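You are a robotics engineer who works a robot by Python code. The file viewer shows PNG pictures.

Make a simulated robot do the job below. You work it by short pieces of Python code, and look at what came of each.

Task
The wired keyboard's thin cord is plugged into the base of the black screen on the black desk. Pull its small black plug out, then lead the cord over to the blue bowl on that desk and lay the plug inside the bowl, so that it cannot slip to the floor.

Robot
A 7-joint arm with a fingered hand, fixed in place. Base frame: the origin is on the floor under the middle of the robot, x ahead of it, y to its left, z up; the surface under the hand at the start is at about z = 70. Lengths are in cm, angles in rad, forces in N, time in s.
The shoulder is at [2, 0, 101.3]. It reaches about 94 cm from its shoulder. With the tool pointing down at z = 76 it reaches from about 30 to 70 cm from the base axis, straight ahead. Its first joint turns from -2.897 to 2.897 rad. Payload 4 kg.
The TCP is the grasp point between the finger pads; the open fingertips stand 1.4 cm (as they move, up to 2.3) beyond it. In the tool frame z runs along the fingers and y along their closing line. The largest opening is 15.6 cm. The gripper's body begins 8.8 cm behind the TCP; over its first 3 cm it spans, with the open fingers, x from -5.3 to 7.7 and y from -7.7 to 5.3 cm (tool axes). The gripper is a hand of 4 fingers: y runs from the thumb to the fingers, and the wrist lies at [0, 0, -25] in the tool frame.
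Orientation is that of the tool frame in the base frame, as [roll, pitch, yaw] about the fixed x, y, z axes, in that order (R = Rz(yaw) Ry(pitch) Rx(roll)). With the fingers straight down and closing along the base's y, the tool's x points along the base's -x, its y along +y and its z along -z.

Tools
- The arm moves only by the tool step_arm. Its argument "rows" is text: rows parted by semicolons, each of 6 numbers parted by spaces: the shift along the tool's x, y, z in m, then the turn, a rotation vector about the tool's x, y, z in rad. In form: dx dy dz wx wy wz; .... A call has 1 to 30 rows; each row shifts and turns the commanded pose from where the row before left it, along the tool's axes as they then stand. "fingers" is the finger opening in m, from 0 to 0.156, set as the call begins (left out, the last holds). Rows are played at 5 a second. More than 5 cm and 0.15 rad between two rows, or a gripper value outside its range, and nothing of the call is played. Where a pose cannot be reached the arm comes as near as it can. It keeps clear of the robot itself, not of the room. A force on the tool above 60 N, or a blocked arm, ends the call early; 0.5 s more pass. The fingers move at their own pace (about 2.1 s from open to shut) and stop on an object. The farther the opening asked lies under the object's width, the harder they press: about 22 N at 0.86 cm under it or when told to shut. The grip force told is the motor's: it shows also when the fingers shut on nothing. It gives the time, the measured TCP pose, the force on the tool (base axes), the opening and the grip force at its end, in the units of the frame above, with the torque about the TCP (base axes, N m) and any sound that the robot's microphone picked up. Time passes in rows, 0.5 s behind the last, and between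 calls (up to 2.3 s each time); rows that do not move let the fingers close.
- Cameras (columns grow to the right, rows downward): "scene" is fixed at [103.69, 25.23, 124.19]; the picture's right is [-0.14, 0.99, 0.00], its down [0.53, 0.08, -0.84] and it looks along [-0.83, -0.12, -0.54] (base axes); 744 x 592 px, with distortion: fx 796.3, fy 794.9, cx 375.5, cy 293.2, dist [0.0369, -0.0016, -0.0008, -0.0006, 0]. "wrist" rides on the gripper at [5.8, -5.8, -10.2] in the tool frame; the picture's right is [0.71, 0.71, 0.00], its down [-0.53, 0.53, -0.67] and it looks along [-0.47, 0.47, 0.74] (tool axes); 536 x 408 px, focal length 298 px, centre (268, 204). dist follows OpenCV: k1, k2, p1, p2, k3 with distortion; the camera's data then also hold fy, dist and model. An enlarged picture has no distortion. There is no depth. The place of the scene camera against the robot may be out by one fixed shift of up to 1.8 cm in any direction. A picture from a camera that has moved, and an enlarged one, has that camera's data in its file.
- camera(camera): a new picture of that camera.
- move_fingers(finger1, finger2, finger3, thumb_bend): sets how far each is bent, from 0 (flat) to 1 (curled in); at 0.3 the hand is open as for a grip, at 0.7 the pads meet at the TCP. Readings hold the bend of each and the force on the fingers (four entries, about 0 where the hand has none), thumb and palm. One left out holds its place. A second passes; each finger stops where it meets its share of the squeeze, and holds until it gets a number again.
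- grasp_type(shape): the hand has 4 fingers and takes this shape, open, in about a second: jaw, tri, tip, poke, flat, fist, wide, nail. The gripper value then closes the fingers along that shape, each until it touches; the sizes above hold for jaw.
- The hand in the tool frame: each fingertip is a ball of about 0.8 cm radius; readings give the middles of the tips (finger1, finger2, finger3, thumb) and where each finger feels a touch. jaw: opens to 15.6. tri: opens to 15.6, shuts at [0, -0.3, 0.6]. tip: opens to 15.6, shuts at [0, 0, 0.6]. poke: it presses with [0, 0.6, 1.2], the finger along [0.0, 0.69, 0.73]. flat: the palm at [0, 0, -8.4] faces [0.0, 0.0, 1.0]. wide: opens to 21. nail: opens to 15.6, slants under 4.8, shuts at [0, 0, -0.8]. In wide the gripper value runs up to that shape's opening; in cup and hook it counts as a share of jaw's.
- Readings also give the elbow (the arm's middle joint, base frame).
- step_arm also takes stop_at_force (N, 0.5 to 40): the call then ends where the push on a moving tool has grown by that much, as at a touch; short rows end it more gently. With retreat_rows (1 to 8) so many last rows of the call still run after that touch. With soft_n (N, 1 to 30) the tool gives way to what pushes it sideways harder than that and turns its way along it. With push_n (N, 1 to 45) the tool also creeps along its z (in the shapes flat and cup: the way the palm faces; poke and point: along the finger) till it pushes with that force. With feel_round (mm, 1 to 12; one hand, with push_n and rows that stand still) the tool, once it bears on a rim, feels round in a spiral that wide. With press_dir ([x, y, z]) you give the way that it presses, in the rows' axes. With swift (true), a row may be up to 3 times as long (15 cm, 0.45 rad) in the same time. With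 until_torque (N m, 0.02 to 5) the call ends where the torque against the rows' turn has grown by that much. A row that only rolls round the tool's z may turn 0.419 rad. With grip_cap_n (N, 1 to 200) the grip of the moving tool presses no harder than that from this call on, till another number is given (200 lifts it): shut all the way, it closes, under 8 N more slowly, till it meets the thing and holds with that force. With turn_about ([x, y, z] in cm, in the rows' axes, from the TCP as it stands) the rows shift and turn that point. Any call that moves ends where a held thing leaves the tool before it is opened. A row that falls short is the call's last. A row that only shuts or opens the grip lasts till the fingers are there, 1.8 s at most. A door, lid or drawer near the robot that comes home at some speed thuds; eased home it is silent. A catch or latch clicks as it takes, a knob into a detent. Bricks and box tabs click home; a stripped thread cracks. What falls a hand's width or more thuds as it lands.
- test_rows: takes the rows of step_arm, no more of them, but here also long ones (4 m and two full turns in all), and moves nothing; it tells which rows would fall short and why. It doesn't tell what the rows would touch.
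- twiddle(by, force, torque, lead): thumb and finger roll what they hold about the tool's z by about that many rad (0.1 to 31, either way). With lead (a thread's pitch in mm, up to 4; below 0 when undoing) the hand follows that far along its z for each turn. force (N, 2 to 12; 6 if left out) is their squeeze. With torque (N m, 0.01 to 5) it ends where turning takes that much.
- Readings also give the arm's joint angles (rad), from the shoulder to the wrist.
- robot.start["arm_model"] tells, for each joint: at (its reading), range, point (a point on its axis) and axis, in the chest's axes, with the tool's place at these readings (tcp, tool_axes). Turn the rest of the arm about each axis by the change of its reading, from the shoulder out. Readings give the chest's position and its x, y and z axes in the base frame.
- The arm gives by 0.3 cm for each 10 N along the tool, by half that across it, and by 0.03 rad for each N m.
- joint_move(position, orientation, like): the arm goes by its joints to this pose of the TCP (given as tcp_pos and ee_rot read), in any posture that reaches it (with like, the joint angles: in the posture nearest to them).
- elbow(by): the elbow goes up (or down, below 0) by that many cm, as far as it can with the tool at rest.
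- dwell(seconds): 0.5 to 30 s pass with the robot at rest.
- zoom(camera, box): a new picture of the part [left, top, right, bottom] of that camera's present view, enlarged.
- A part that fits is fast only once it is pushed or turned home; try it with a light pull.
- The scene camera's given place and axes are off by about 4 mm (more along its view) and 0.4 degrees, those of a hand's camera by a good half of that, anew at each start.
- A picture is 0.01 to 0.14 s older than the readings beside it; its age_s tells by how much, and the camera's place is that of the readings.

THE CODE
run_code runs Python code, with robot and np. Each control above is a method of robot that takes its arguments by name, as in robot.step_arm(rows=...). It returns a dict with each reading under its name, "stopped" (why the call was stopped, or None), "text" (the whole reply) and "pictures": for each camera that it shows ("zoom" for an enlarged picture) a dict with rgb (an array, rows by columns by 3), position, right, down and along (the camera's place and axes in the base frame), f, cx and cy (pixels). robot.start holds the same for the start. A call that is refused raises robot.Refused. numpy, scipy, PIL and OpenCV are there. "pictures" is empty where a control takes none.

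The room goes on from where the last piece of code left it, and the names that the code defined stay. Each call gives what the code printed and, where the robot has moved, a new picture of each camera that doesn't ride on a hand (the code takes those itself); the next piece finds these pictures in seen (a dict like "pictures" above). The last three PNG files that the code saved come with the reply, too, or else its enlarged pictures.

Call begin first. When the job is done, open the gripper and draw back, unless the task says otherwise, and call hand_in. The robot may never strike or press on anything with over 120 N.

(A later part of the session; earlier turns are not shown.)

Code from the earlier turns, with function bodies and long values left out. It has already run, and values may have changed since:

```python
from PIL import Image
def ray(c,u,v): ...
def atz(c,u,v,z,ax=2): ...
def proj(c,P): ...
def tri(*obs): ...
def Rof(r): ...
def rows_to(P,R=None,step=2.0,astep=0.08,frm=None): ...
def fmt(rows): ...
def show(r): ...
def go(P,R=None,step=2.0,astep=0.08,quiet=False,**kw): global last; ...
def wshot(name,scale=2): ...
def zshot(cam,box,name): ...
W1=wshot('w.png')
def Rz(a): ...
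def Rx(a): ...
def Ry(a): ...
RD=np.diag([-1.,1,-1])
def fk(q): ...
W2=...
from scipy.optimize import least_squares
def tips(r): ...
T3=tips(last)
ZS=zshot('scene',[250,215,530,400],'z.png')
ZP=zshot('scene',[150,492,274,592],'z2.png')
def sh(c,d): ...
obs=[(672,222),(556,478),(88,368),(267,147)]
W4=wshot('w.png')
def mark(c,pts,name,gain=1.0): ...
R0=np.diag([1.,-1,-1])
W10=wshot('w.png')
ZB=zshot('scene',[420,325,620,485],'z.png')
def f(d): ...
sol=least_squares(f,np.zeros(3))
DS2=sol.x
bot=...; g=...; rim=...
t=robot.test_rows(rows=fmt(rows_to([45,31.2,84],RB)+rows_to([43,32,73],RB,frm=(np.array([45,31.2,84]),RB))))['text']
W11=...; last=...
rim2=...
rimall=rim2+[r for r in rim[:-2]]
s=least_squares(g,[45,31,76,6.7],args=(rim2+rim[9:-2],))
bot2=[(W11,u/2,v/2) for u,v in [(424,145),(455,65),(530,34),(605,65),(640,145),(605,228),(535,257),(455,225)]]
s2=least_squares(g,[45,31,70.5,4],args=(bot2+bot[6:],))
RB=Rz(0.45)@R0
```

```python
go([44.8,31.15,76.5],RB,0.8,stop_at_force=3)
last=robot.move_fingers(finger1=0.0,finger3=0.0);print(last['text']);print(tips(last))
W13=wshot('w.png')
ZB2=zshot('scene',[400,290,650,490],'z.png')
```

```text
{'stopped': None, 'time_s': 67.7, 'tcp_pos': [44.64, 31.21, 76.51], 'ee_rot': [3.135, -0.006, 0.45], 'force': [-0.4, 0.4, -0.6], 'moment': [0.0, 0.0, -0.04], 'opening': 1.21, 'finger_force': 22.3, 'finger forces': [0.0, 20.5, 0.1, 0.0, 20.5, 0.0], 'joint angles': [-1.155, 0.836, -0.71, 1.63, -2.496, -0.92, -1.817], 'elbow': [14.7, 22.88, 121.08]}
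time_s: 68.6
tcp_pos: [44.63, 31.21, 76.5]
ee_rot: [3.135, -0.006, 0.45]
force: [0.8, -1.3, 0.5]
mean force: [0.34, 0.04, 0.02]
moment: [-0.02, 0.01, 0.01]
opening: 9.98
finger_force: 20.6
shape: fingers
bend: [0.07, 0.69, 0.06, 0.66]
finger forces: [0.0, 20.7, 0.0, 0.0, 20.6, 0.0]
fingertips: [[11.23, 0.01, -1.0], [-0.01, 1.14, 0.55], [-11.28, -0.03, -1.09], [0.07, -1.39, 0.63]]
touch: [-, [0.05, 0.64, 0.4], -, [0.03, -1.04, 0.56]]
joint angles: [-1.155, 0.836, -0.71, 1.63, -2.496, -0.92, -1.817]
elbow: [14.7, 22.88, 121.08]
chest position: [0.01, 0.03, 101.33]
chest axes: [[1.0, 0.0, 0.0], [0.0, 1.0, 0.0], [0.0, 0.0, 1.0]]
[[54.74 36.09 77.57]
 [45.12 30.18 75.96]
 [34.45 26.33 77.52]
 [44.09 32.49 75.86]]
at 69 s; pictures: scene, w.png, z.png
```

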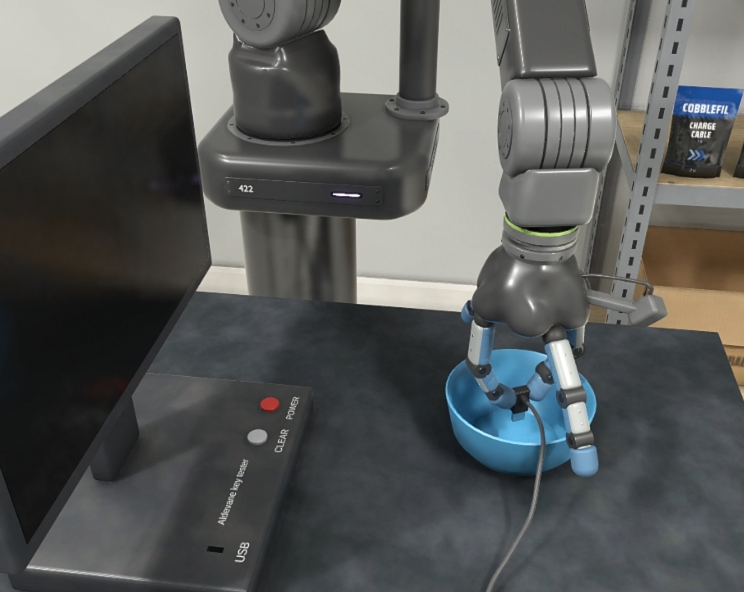

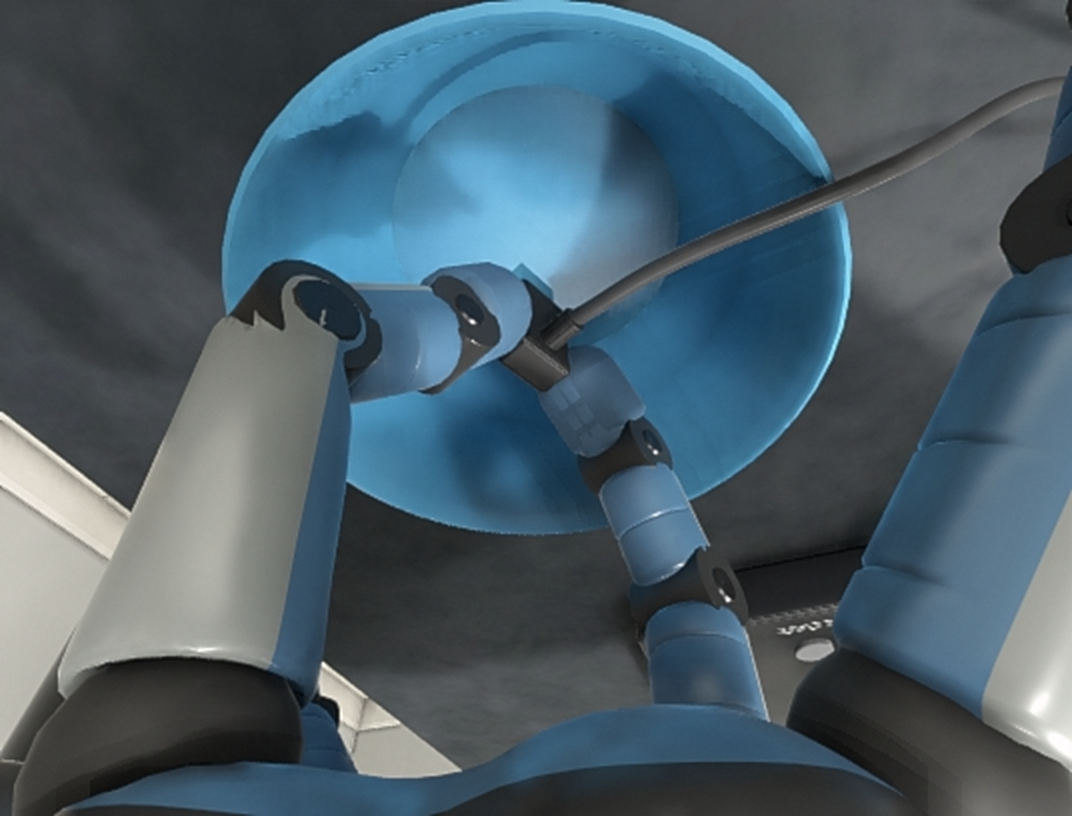

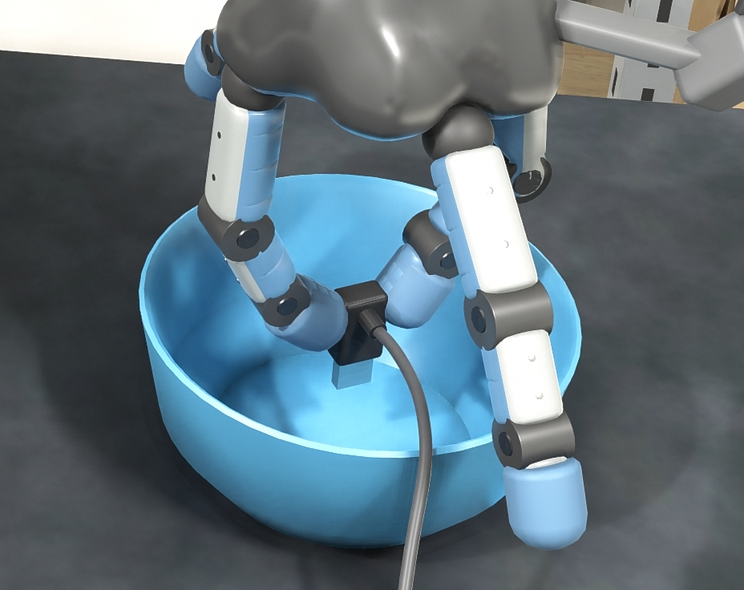

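```python
RP=RB@Ry(0.22)
C=np.array([44.8,31.15,0]); off=-1.8*RB[:,0]
go(C+off+[0,0,75.3],RP,0.6,0.04,stop_at_force=3)
if not last['stopped']:
    go(C+off+[0,0,73.6],RP,0.2,stop_at_force=2)
last=robot.dwell(seconds=1);print(last['text']);print(tips(last))
W14=wshot('w.png')
ZB3=zshot('scene',[400,290,650,490],'z.png')
```

```text
{'stopped': None, 'time_s': 70.4, 'tcp_pos': [43.47, 30.3, 75.25], 'ee_rot': [-3.138, -0.217, 0.446], 'force': [0.2, 0.7, 0.1], 'moment': [0.0, -0.03, 0.01], 'opening': 10.26, 'finger_force': 20.2, 'finger forces': [0.0, 20.6, 0.1, 0.0, 20.5, 0.1], 'joint angles': [-1.211, 0.702, -0.67, 1.911, -2.395, -0.545, -1.936], 'elbow': [12.58, 20.81, 124.49]}
{'stopped': "stopped in row 9: the force on the tool changed by as much as was asked; the commanded pose now lies on the row's line, as far along as the tool got", 'time_s': 72.7, 'tcp_pos': [43.05, 30.36, 74.17], 'ee_rot': [-3.14, -0.219, 0.446], 'force': [0.0, -0.1, 0.3], 'moment': [-0.02, -0.01, 0.04], 'opening': 10.26, 'finger_force': 20.6, 'finger forces': [0.0, 21.2, 0.1, 0.0, 21.1, 0.1], 'joint angles': [-1.199, 0.719, -0.646, 1.916, -2.375, -0.517, -1.948], 'elbow': [12.76, 21.18, 123.96]}
time_s: 73.7
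tcp_pos: [43.05, 30.37, 74.17]
ee_rot: [-3.138, -0.219, 0.446]
force: [0.0, 0.4, 0.8]
mean force: [0.06, 0.21, 0.71]
moment: [0.0, -0.02, 0.04]
opening: 10.26
finger_force: 21.2
shape: fingers
bend: [0.0, 0.69, 0.0, 0.66]
finger forces: [0.0, 21.0, 0.0, 0.0, 21.2, 0.0]
fingertips: [[11.5, -0.02, -1.26], [-0.01, 1.14, 0.55], [-11.51, 0.03, -1.28], [0.0, -1.45, 0.49]]
touch: [-, [0.05, 0.66, 0.56], -, [-0.03, -0.85, 0.62]]
joint angles: [-1.197, 0.719, -0.646, 1.916, -2.375, -0.517, -1.948]
elbow: [12.76, 21.18, 123.96]
chest position: [0.01, 0.03, 101.33]
chest axes: [[1.0, 0.0, 0.0], [0.0, 1.0, 0.0], [0.0, 0.0, 1.0]]
[[52.92 35.11 77.9 ]
 [43.64 29.39 73.63]
 [32.68 25.37 72.92]
 [42.52 31.73 73.7 ]]
at 74 s; pictures: scene, w.png, z.png
```

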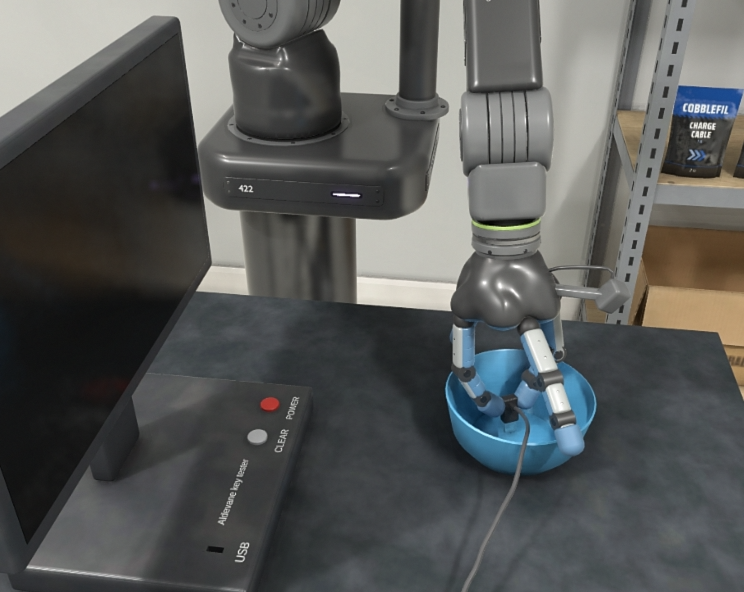

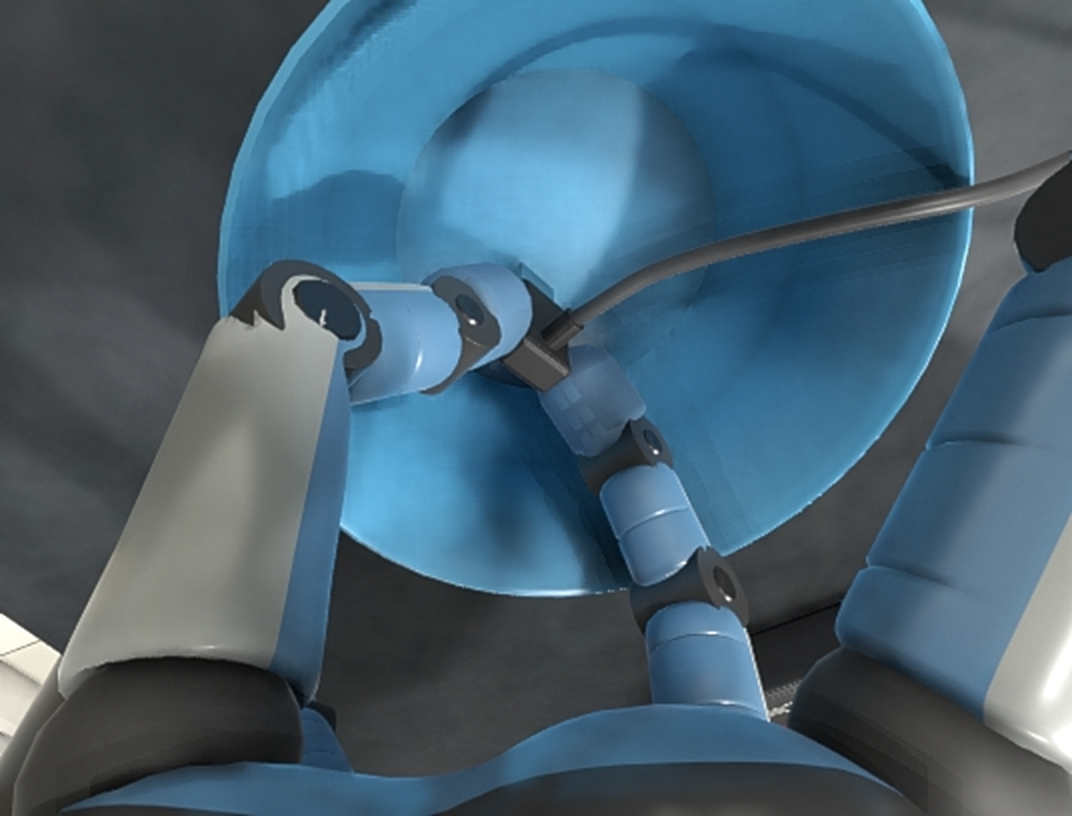

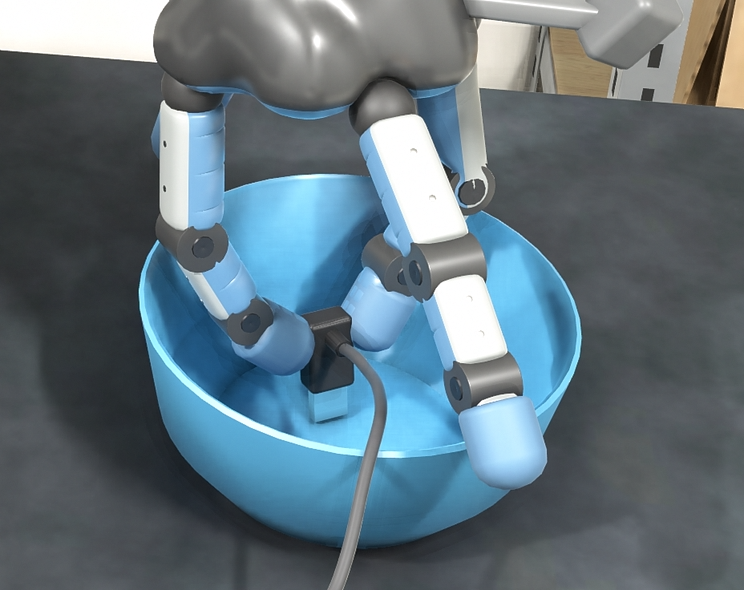

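```python
last=robot.move_fingers(finger2=0.62,thumb_bend=0.605);print(last['text'])
last=robot.dwell(seconds=2);show(last)
W15=wshot('w.png')
ZB4=zshot('scene',[400,290,650,490],'z.png')
```

```text
time_s: 74.9
tcp_pos: [43.05, 30.37, 74.14]
ee_rot: [-3.138, -0.219, 0.446]
force: [0.2, -0.3, 0.0]
mean force: [-0.21, 0.01, 0.08]
moment: [0.03, 0.0, 0.0]
opening: 10.49
finger_force: 0.1
shape: fingers
bend: [0.0, 0.62, 0.0, 0.61]
finger forces: [0.0, 0.1, 0.1, 0.0, 0.0, 0.0]
fingertips: [[11.5, -0.02, -1.26], [0.02, 2.44, 0.58], [-11.51, 0.03, -1.28], [0.0, -2.7, 0.59]]
joint angles: [-1.197, 0.719, -0.644, 1.916, -2.375, -0.517, -1.948]
elbow: [12.52, 21.06, 123.79]
chest position: [0.01, 0.03, 101.33]
chest axes: [[1.0, 0.0, 0.0], [0.0, 1.0, 0.0], [0.0, 0.0, 1.0]]
{'stopped': None, 'time_s': 76.9, 'tcp_pos': [43.05, 30.37, 74.15], 'ee_rot': [-3.138, -0.219, 0.446], 'force': [0.4, 0.7, -0.3], 'moment': [0.01, 0.03, -0.01], 'opening': 10.49, 'finger_force': 0.0, 'finger forces': [0.0, 0.0, 0.0, 0.1, 0.0, 0.0], 'joint angles': [-1.197, 0.719, -0.644, 1.916, -2.375, -0.517, -1.948], 'elbow': [13.0, 21.09, 123.66]}
at 77 s; pictures: scene, w.png, z.png
```

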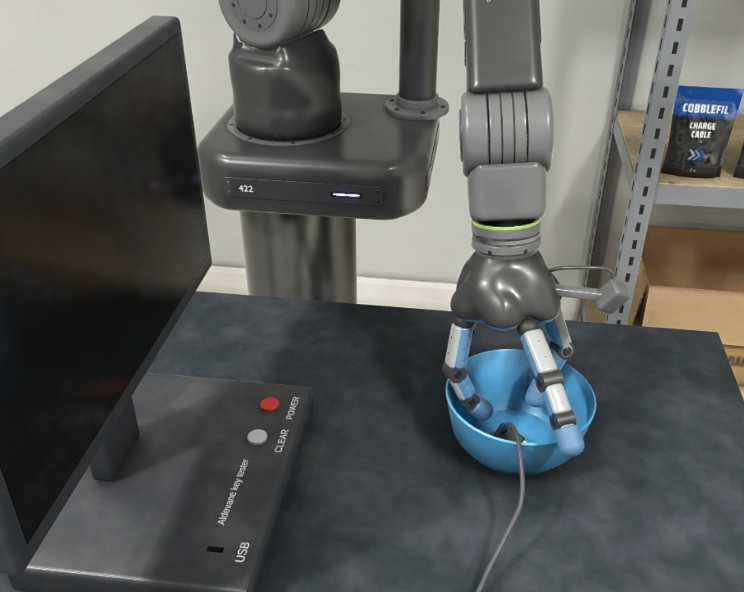

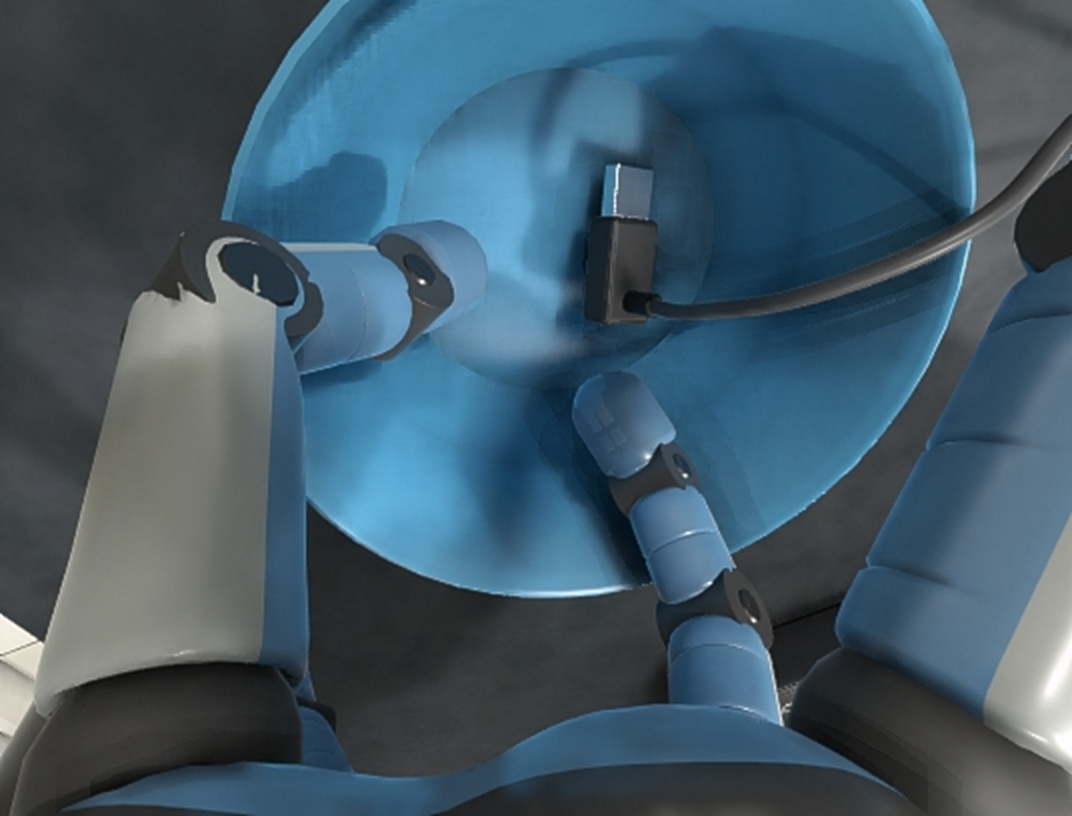

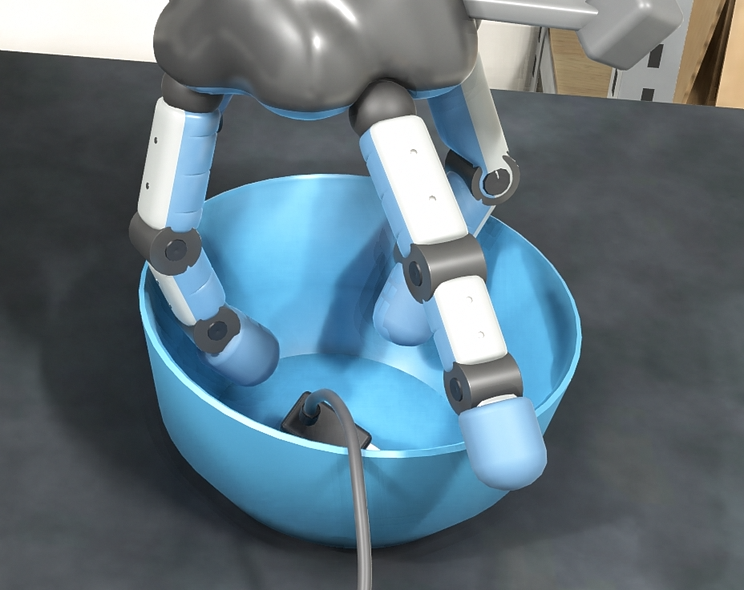

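```python
go(np.array(last['tcp_pos'])+[0,0,9],None,0.7,stop_at_force=3)
if not last['stopped']:
    go([44,33,88],RB,1.0)
    Wa=wshot('w.png')
    uv=proj(Wa,[46,30.5,71]);box=[int(uv[0]-70),max(0,int(uv[1]-53)),int(uv[0]+70),max(0,int(uv[1]-53))+106]
    Za=zshot('wrist',box,'za.png')
    last=robot.dwell(seconds=30);show(last)
    Zb=zshot('wrist',box,'zb.png')
```

```text
{'stopped': None, 'time_s': 81.0, 'tcp_pos': [43.13, 30.23, 83.11], 'ee_rot': [-3.138, -0.219, 0.446], 'force': [0.2, 0.4, 0.0], 'moment': [0.04, -0.01, -0.01], 'opening': 10.49, 'finger_force': 0.1, 'finger forces': [0.1, 0.0, 0.0, 0.0, 0.0, 0.0], 'joint angles': [-1.339, 0.559, -0.824, 1.908, -2.553, -0.689, -1.81], 'elbow': [8.82, 18.34, 127.58]}
{'stopped': None, 'time_s': 82.8, 'tcp_pos': [44.0, 33.17, 87.8], 'ee_rot': [3.141, -0.005, 0.448], 'force': [-0.3, 0.1, -0.1], 'moment': [-0.01, 0.02, 0.01], 'opening': 10.49, 'finger_force': 0.1, 'finger forces': [0.0, 0.0, 0.0, 0.0, 0.1, 0.0], 'joint angles': [-1.281, 0.705, -0.874, 1.55, -2.567, -1.155, -1.728], 'elbow': [11.1, 20.91, 124.82]}
{'stopped': None, 'time_s': 112.8, 'tcp_pos': [43.98, 33.16, 87.78], 'ee_rot': [3.141, -0.003, 0.448], 'force': [0.3, -0.1, 1.3], 'moment': [-0.02, 0.0, -0.03], 'opening': 10.49, 'finger_force': 0.0, 'finger forces': [0.0, 0.0, 0.0, 0.0, 0.1, 0.0], 'joint angles': [-1.281, 0.705, -0.873, 1.55, -2.567, -1.155, -1.728], 'elbow': [11.1, 20.91, 124.82]}
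at 113 s; pictures: scene, w.png, za.png, zb.png
```

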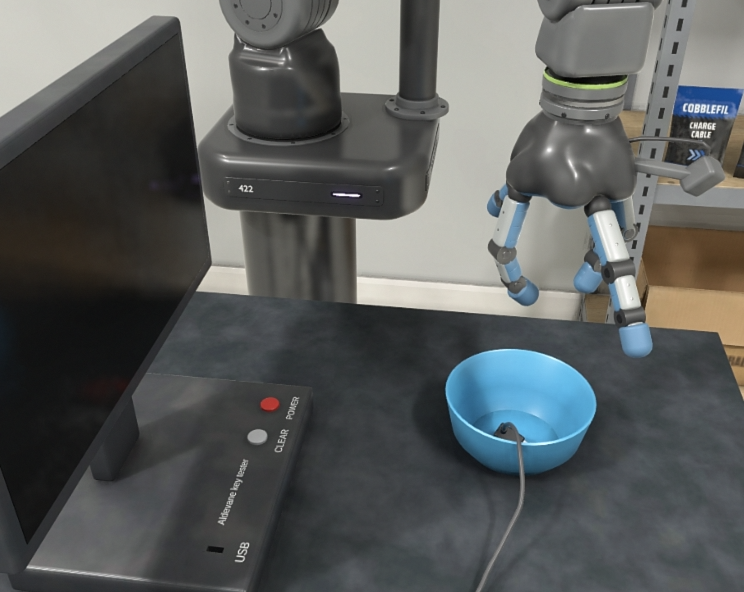

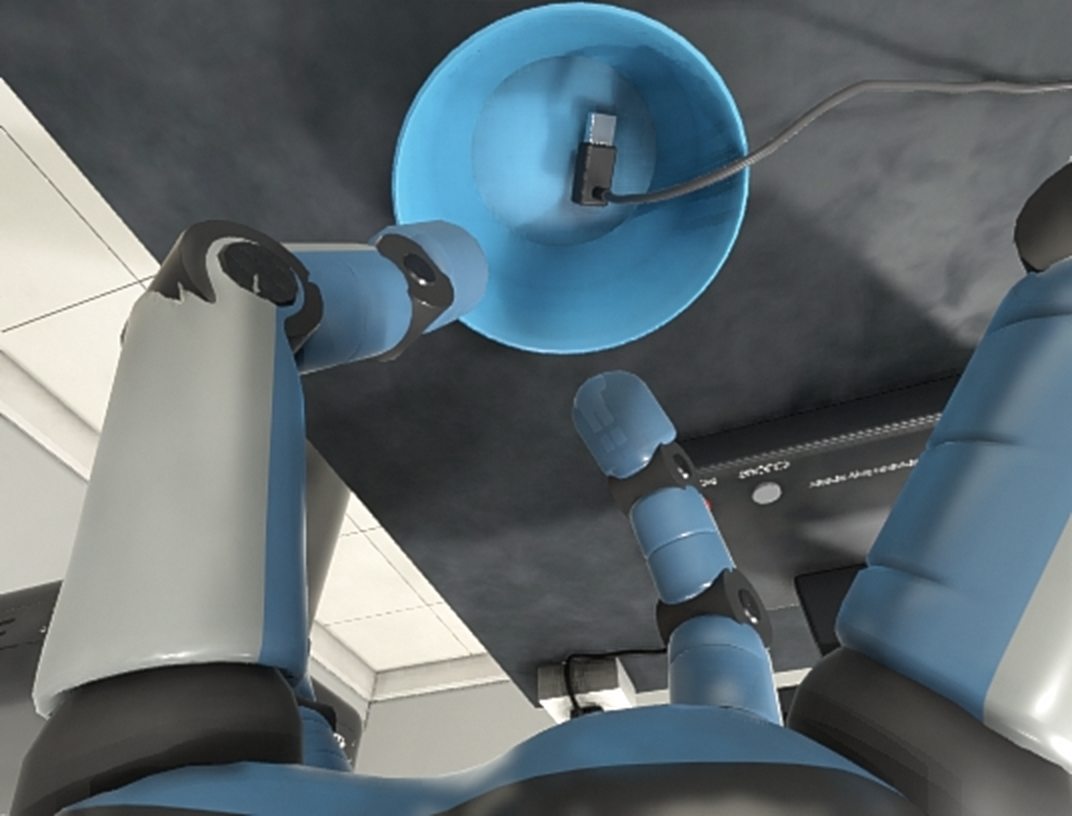

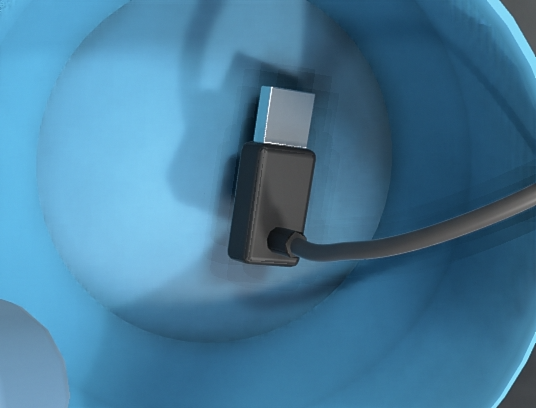

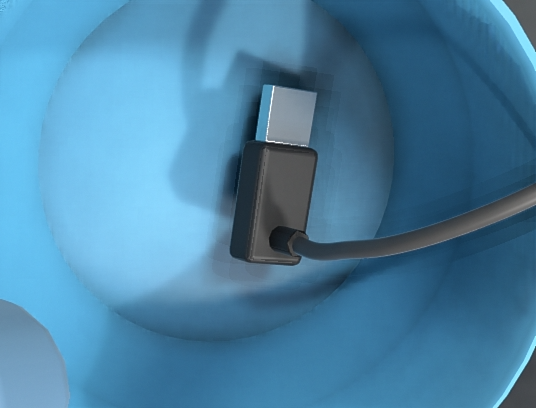

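```python
go([48,28,100],RB,2.0)
last=robot.grasp_type(shape='jaw')
go([51,25,104],Rz(1.4)@RD,2.0,0.12,fingers=0.156)
go([54,23,108],Rz(-0.6)@RD,2.0,0.12)
go([55,22,114],Rz(-1.0)@RD,2.0,0.1)
W20=wshot('w.png')
Z20=zshot('wrist',[190,170,380,320],'z.png')
a=np.hstack([W2['rgb'][180:370,250:440],W20['rgb'][180:370,250:440]])
Image.fromarray(a).resize((1140,570),Image.LANCZOS).save('cmp.png')
ZF=zshot('scene',[420,325,620,485],'z.png')
```

```text
{'stopped': None, 'time_s': 114.9, 'tcp_pos': [47.9, 27.9, 100.09], 'ee_rot': [3.141, -0.003, 0.448], 'force': [-0.7, -0.6, 0.3], 'moment': [0.0, 0.04, -0.02], 'opening': 10.49, 'finger_force': 0.2, 'finger forces': [0.0, 0.0, 0.0, 0.0, 0.0, 0.0], 'joint angles': [-1.206, 0.637, -1.023, 1.347, -2.604, -1.443, -1.81], 'elbow': [12.31, 18.37, 126.32]}
{'stopped': None, 'time_s': 120.2, 'tcp_pos': [51.08, 25.06, 104.0], 'ee_rot': [-3.14, 0.0, -1.733], 'force': [0.0, 0.0, -1.1], 'moment': [0.01, -0.01, -0.02], 'opening': 15.6, 'finger_force': 0.1, 'finger forces': [0.1, 0.0, 0.1, 0.0, 0.0, 0.0], 'joint angles': [-1.164, 0.859, -1.381, 1.168, -2.297, -1.695, 0.183], 'elbow': [15.12, 21.58, 122.14]}
{'stopped': None, 'time_s': 124.2, 'tcp_pos': [53.98, 22.95, 108.0], 'ee_rot': [-3.135, 0.001, 2.535], 'force': [-0.6, -0.6, 0.3], 'moment': [0.01, -0.02, 0.0], 'opening': 15.6, 'finger_force': 0.1, 'finger forces': [0.0, 0.1, 0.0, 0.0, 0.0, 0.1], 'joint angles': [-0.974, 0.935, -1.466, 0.915, -2.154, -1.874, 2.178], 'elbow': [19.48, 19.59, 120.49]}
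{'stopped': None, 'time_s': 125.9, 'tcp_pos': [55.1, 22.14, 114.03], 'ee_rot': [3.14, -0.004, 2.147], 'force': [0.7, -1.1, -0.5], 'moment': [0.02, 0.01, -0.02], 'opening': 15.6, 'finger_force': 0.0, 'finger forces': [0.0, 0.0, 0.0, 0.0, 0.1, 0.0], 'joint angles': [-0.665, 0.855, -1.107, 0.483, -2.295, -2.009, 2.758], 'elbow': [24.35, 13.17, 121.51]}
at 126 s; pictures: scene, w.png, cmp.png, z.png
```

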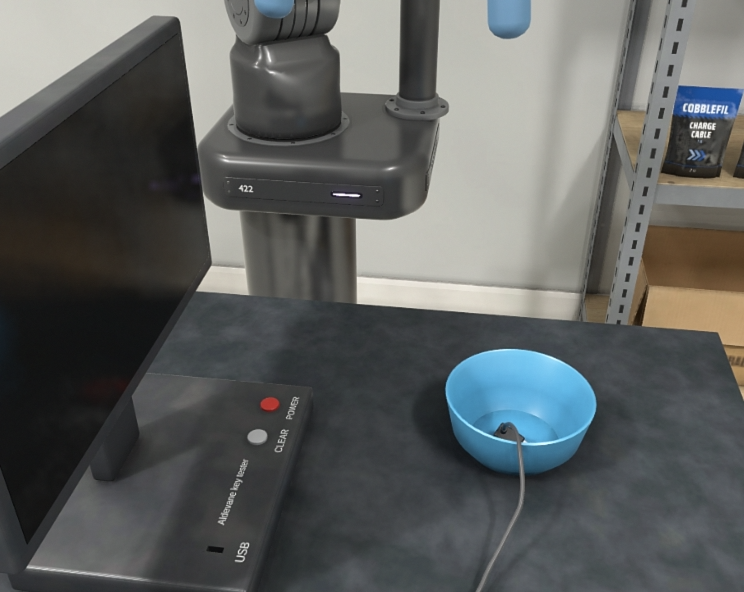

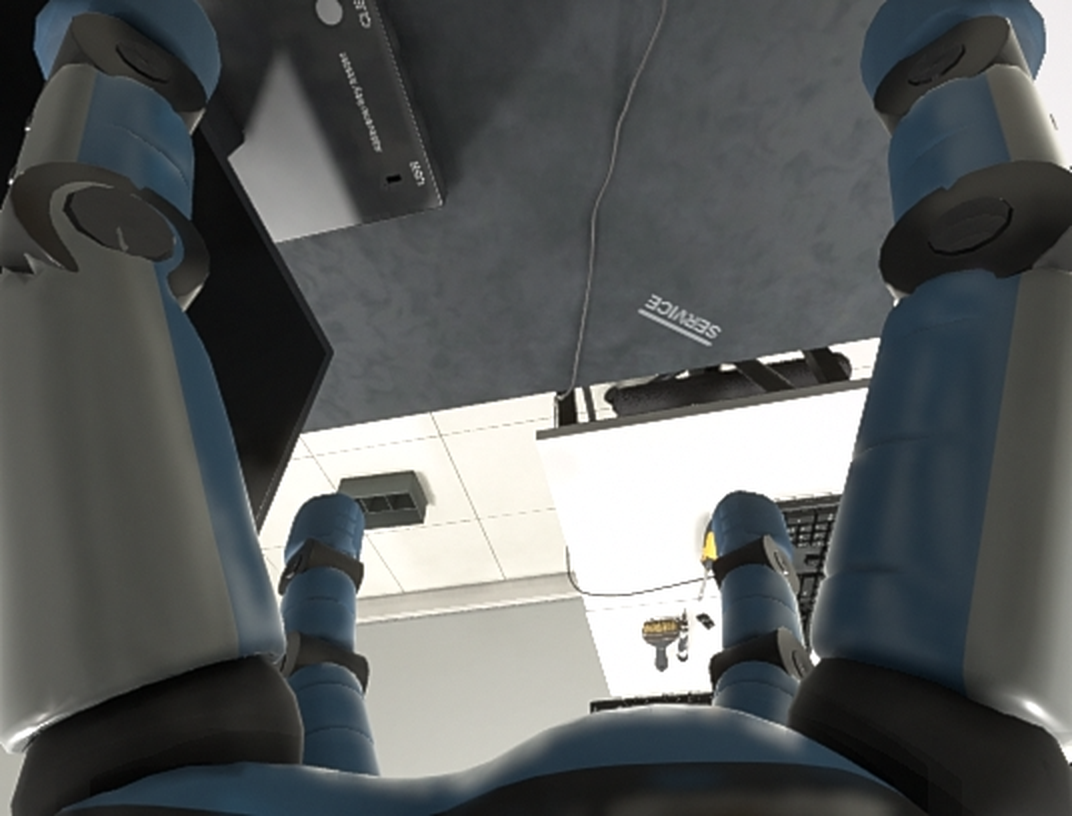

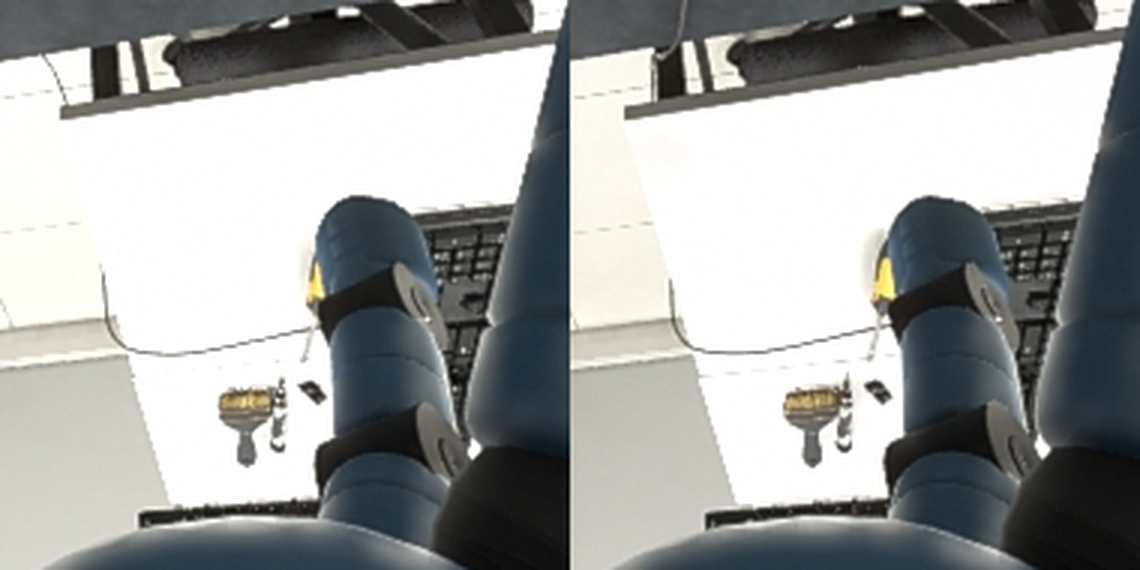

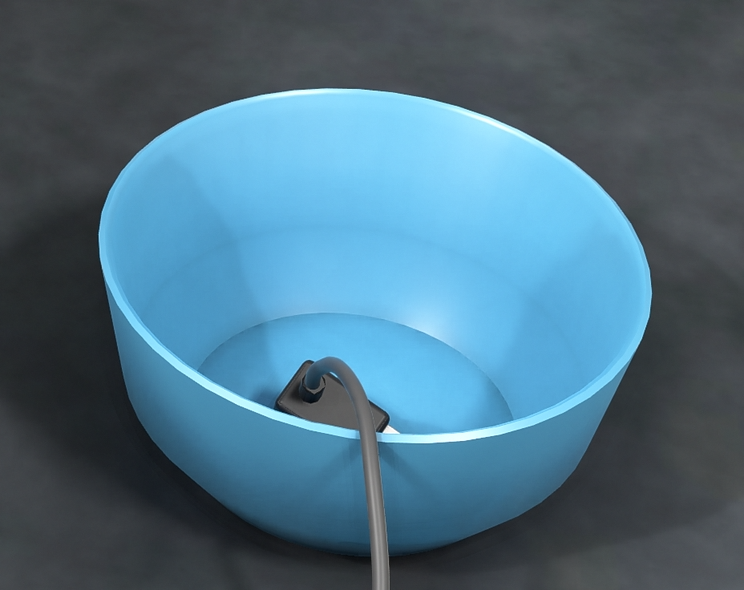

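Request:
hand_in()

```text
Handed in.
```

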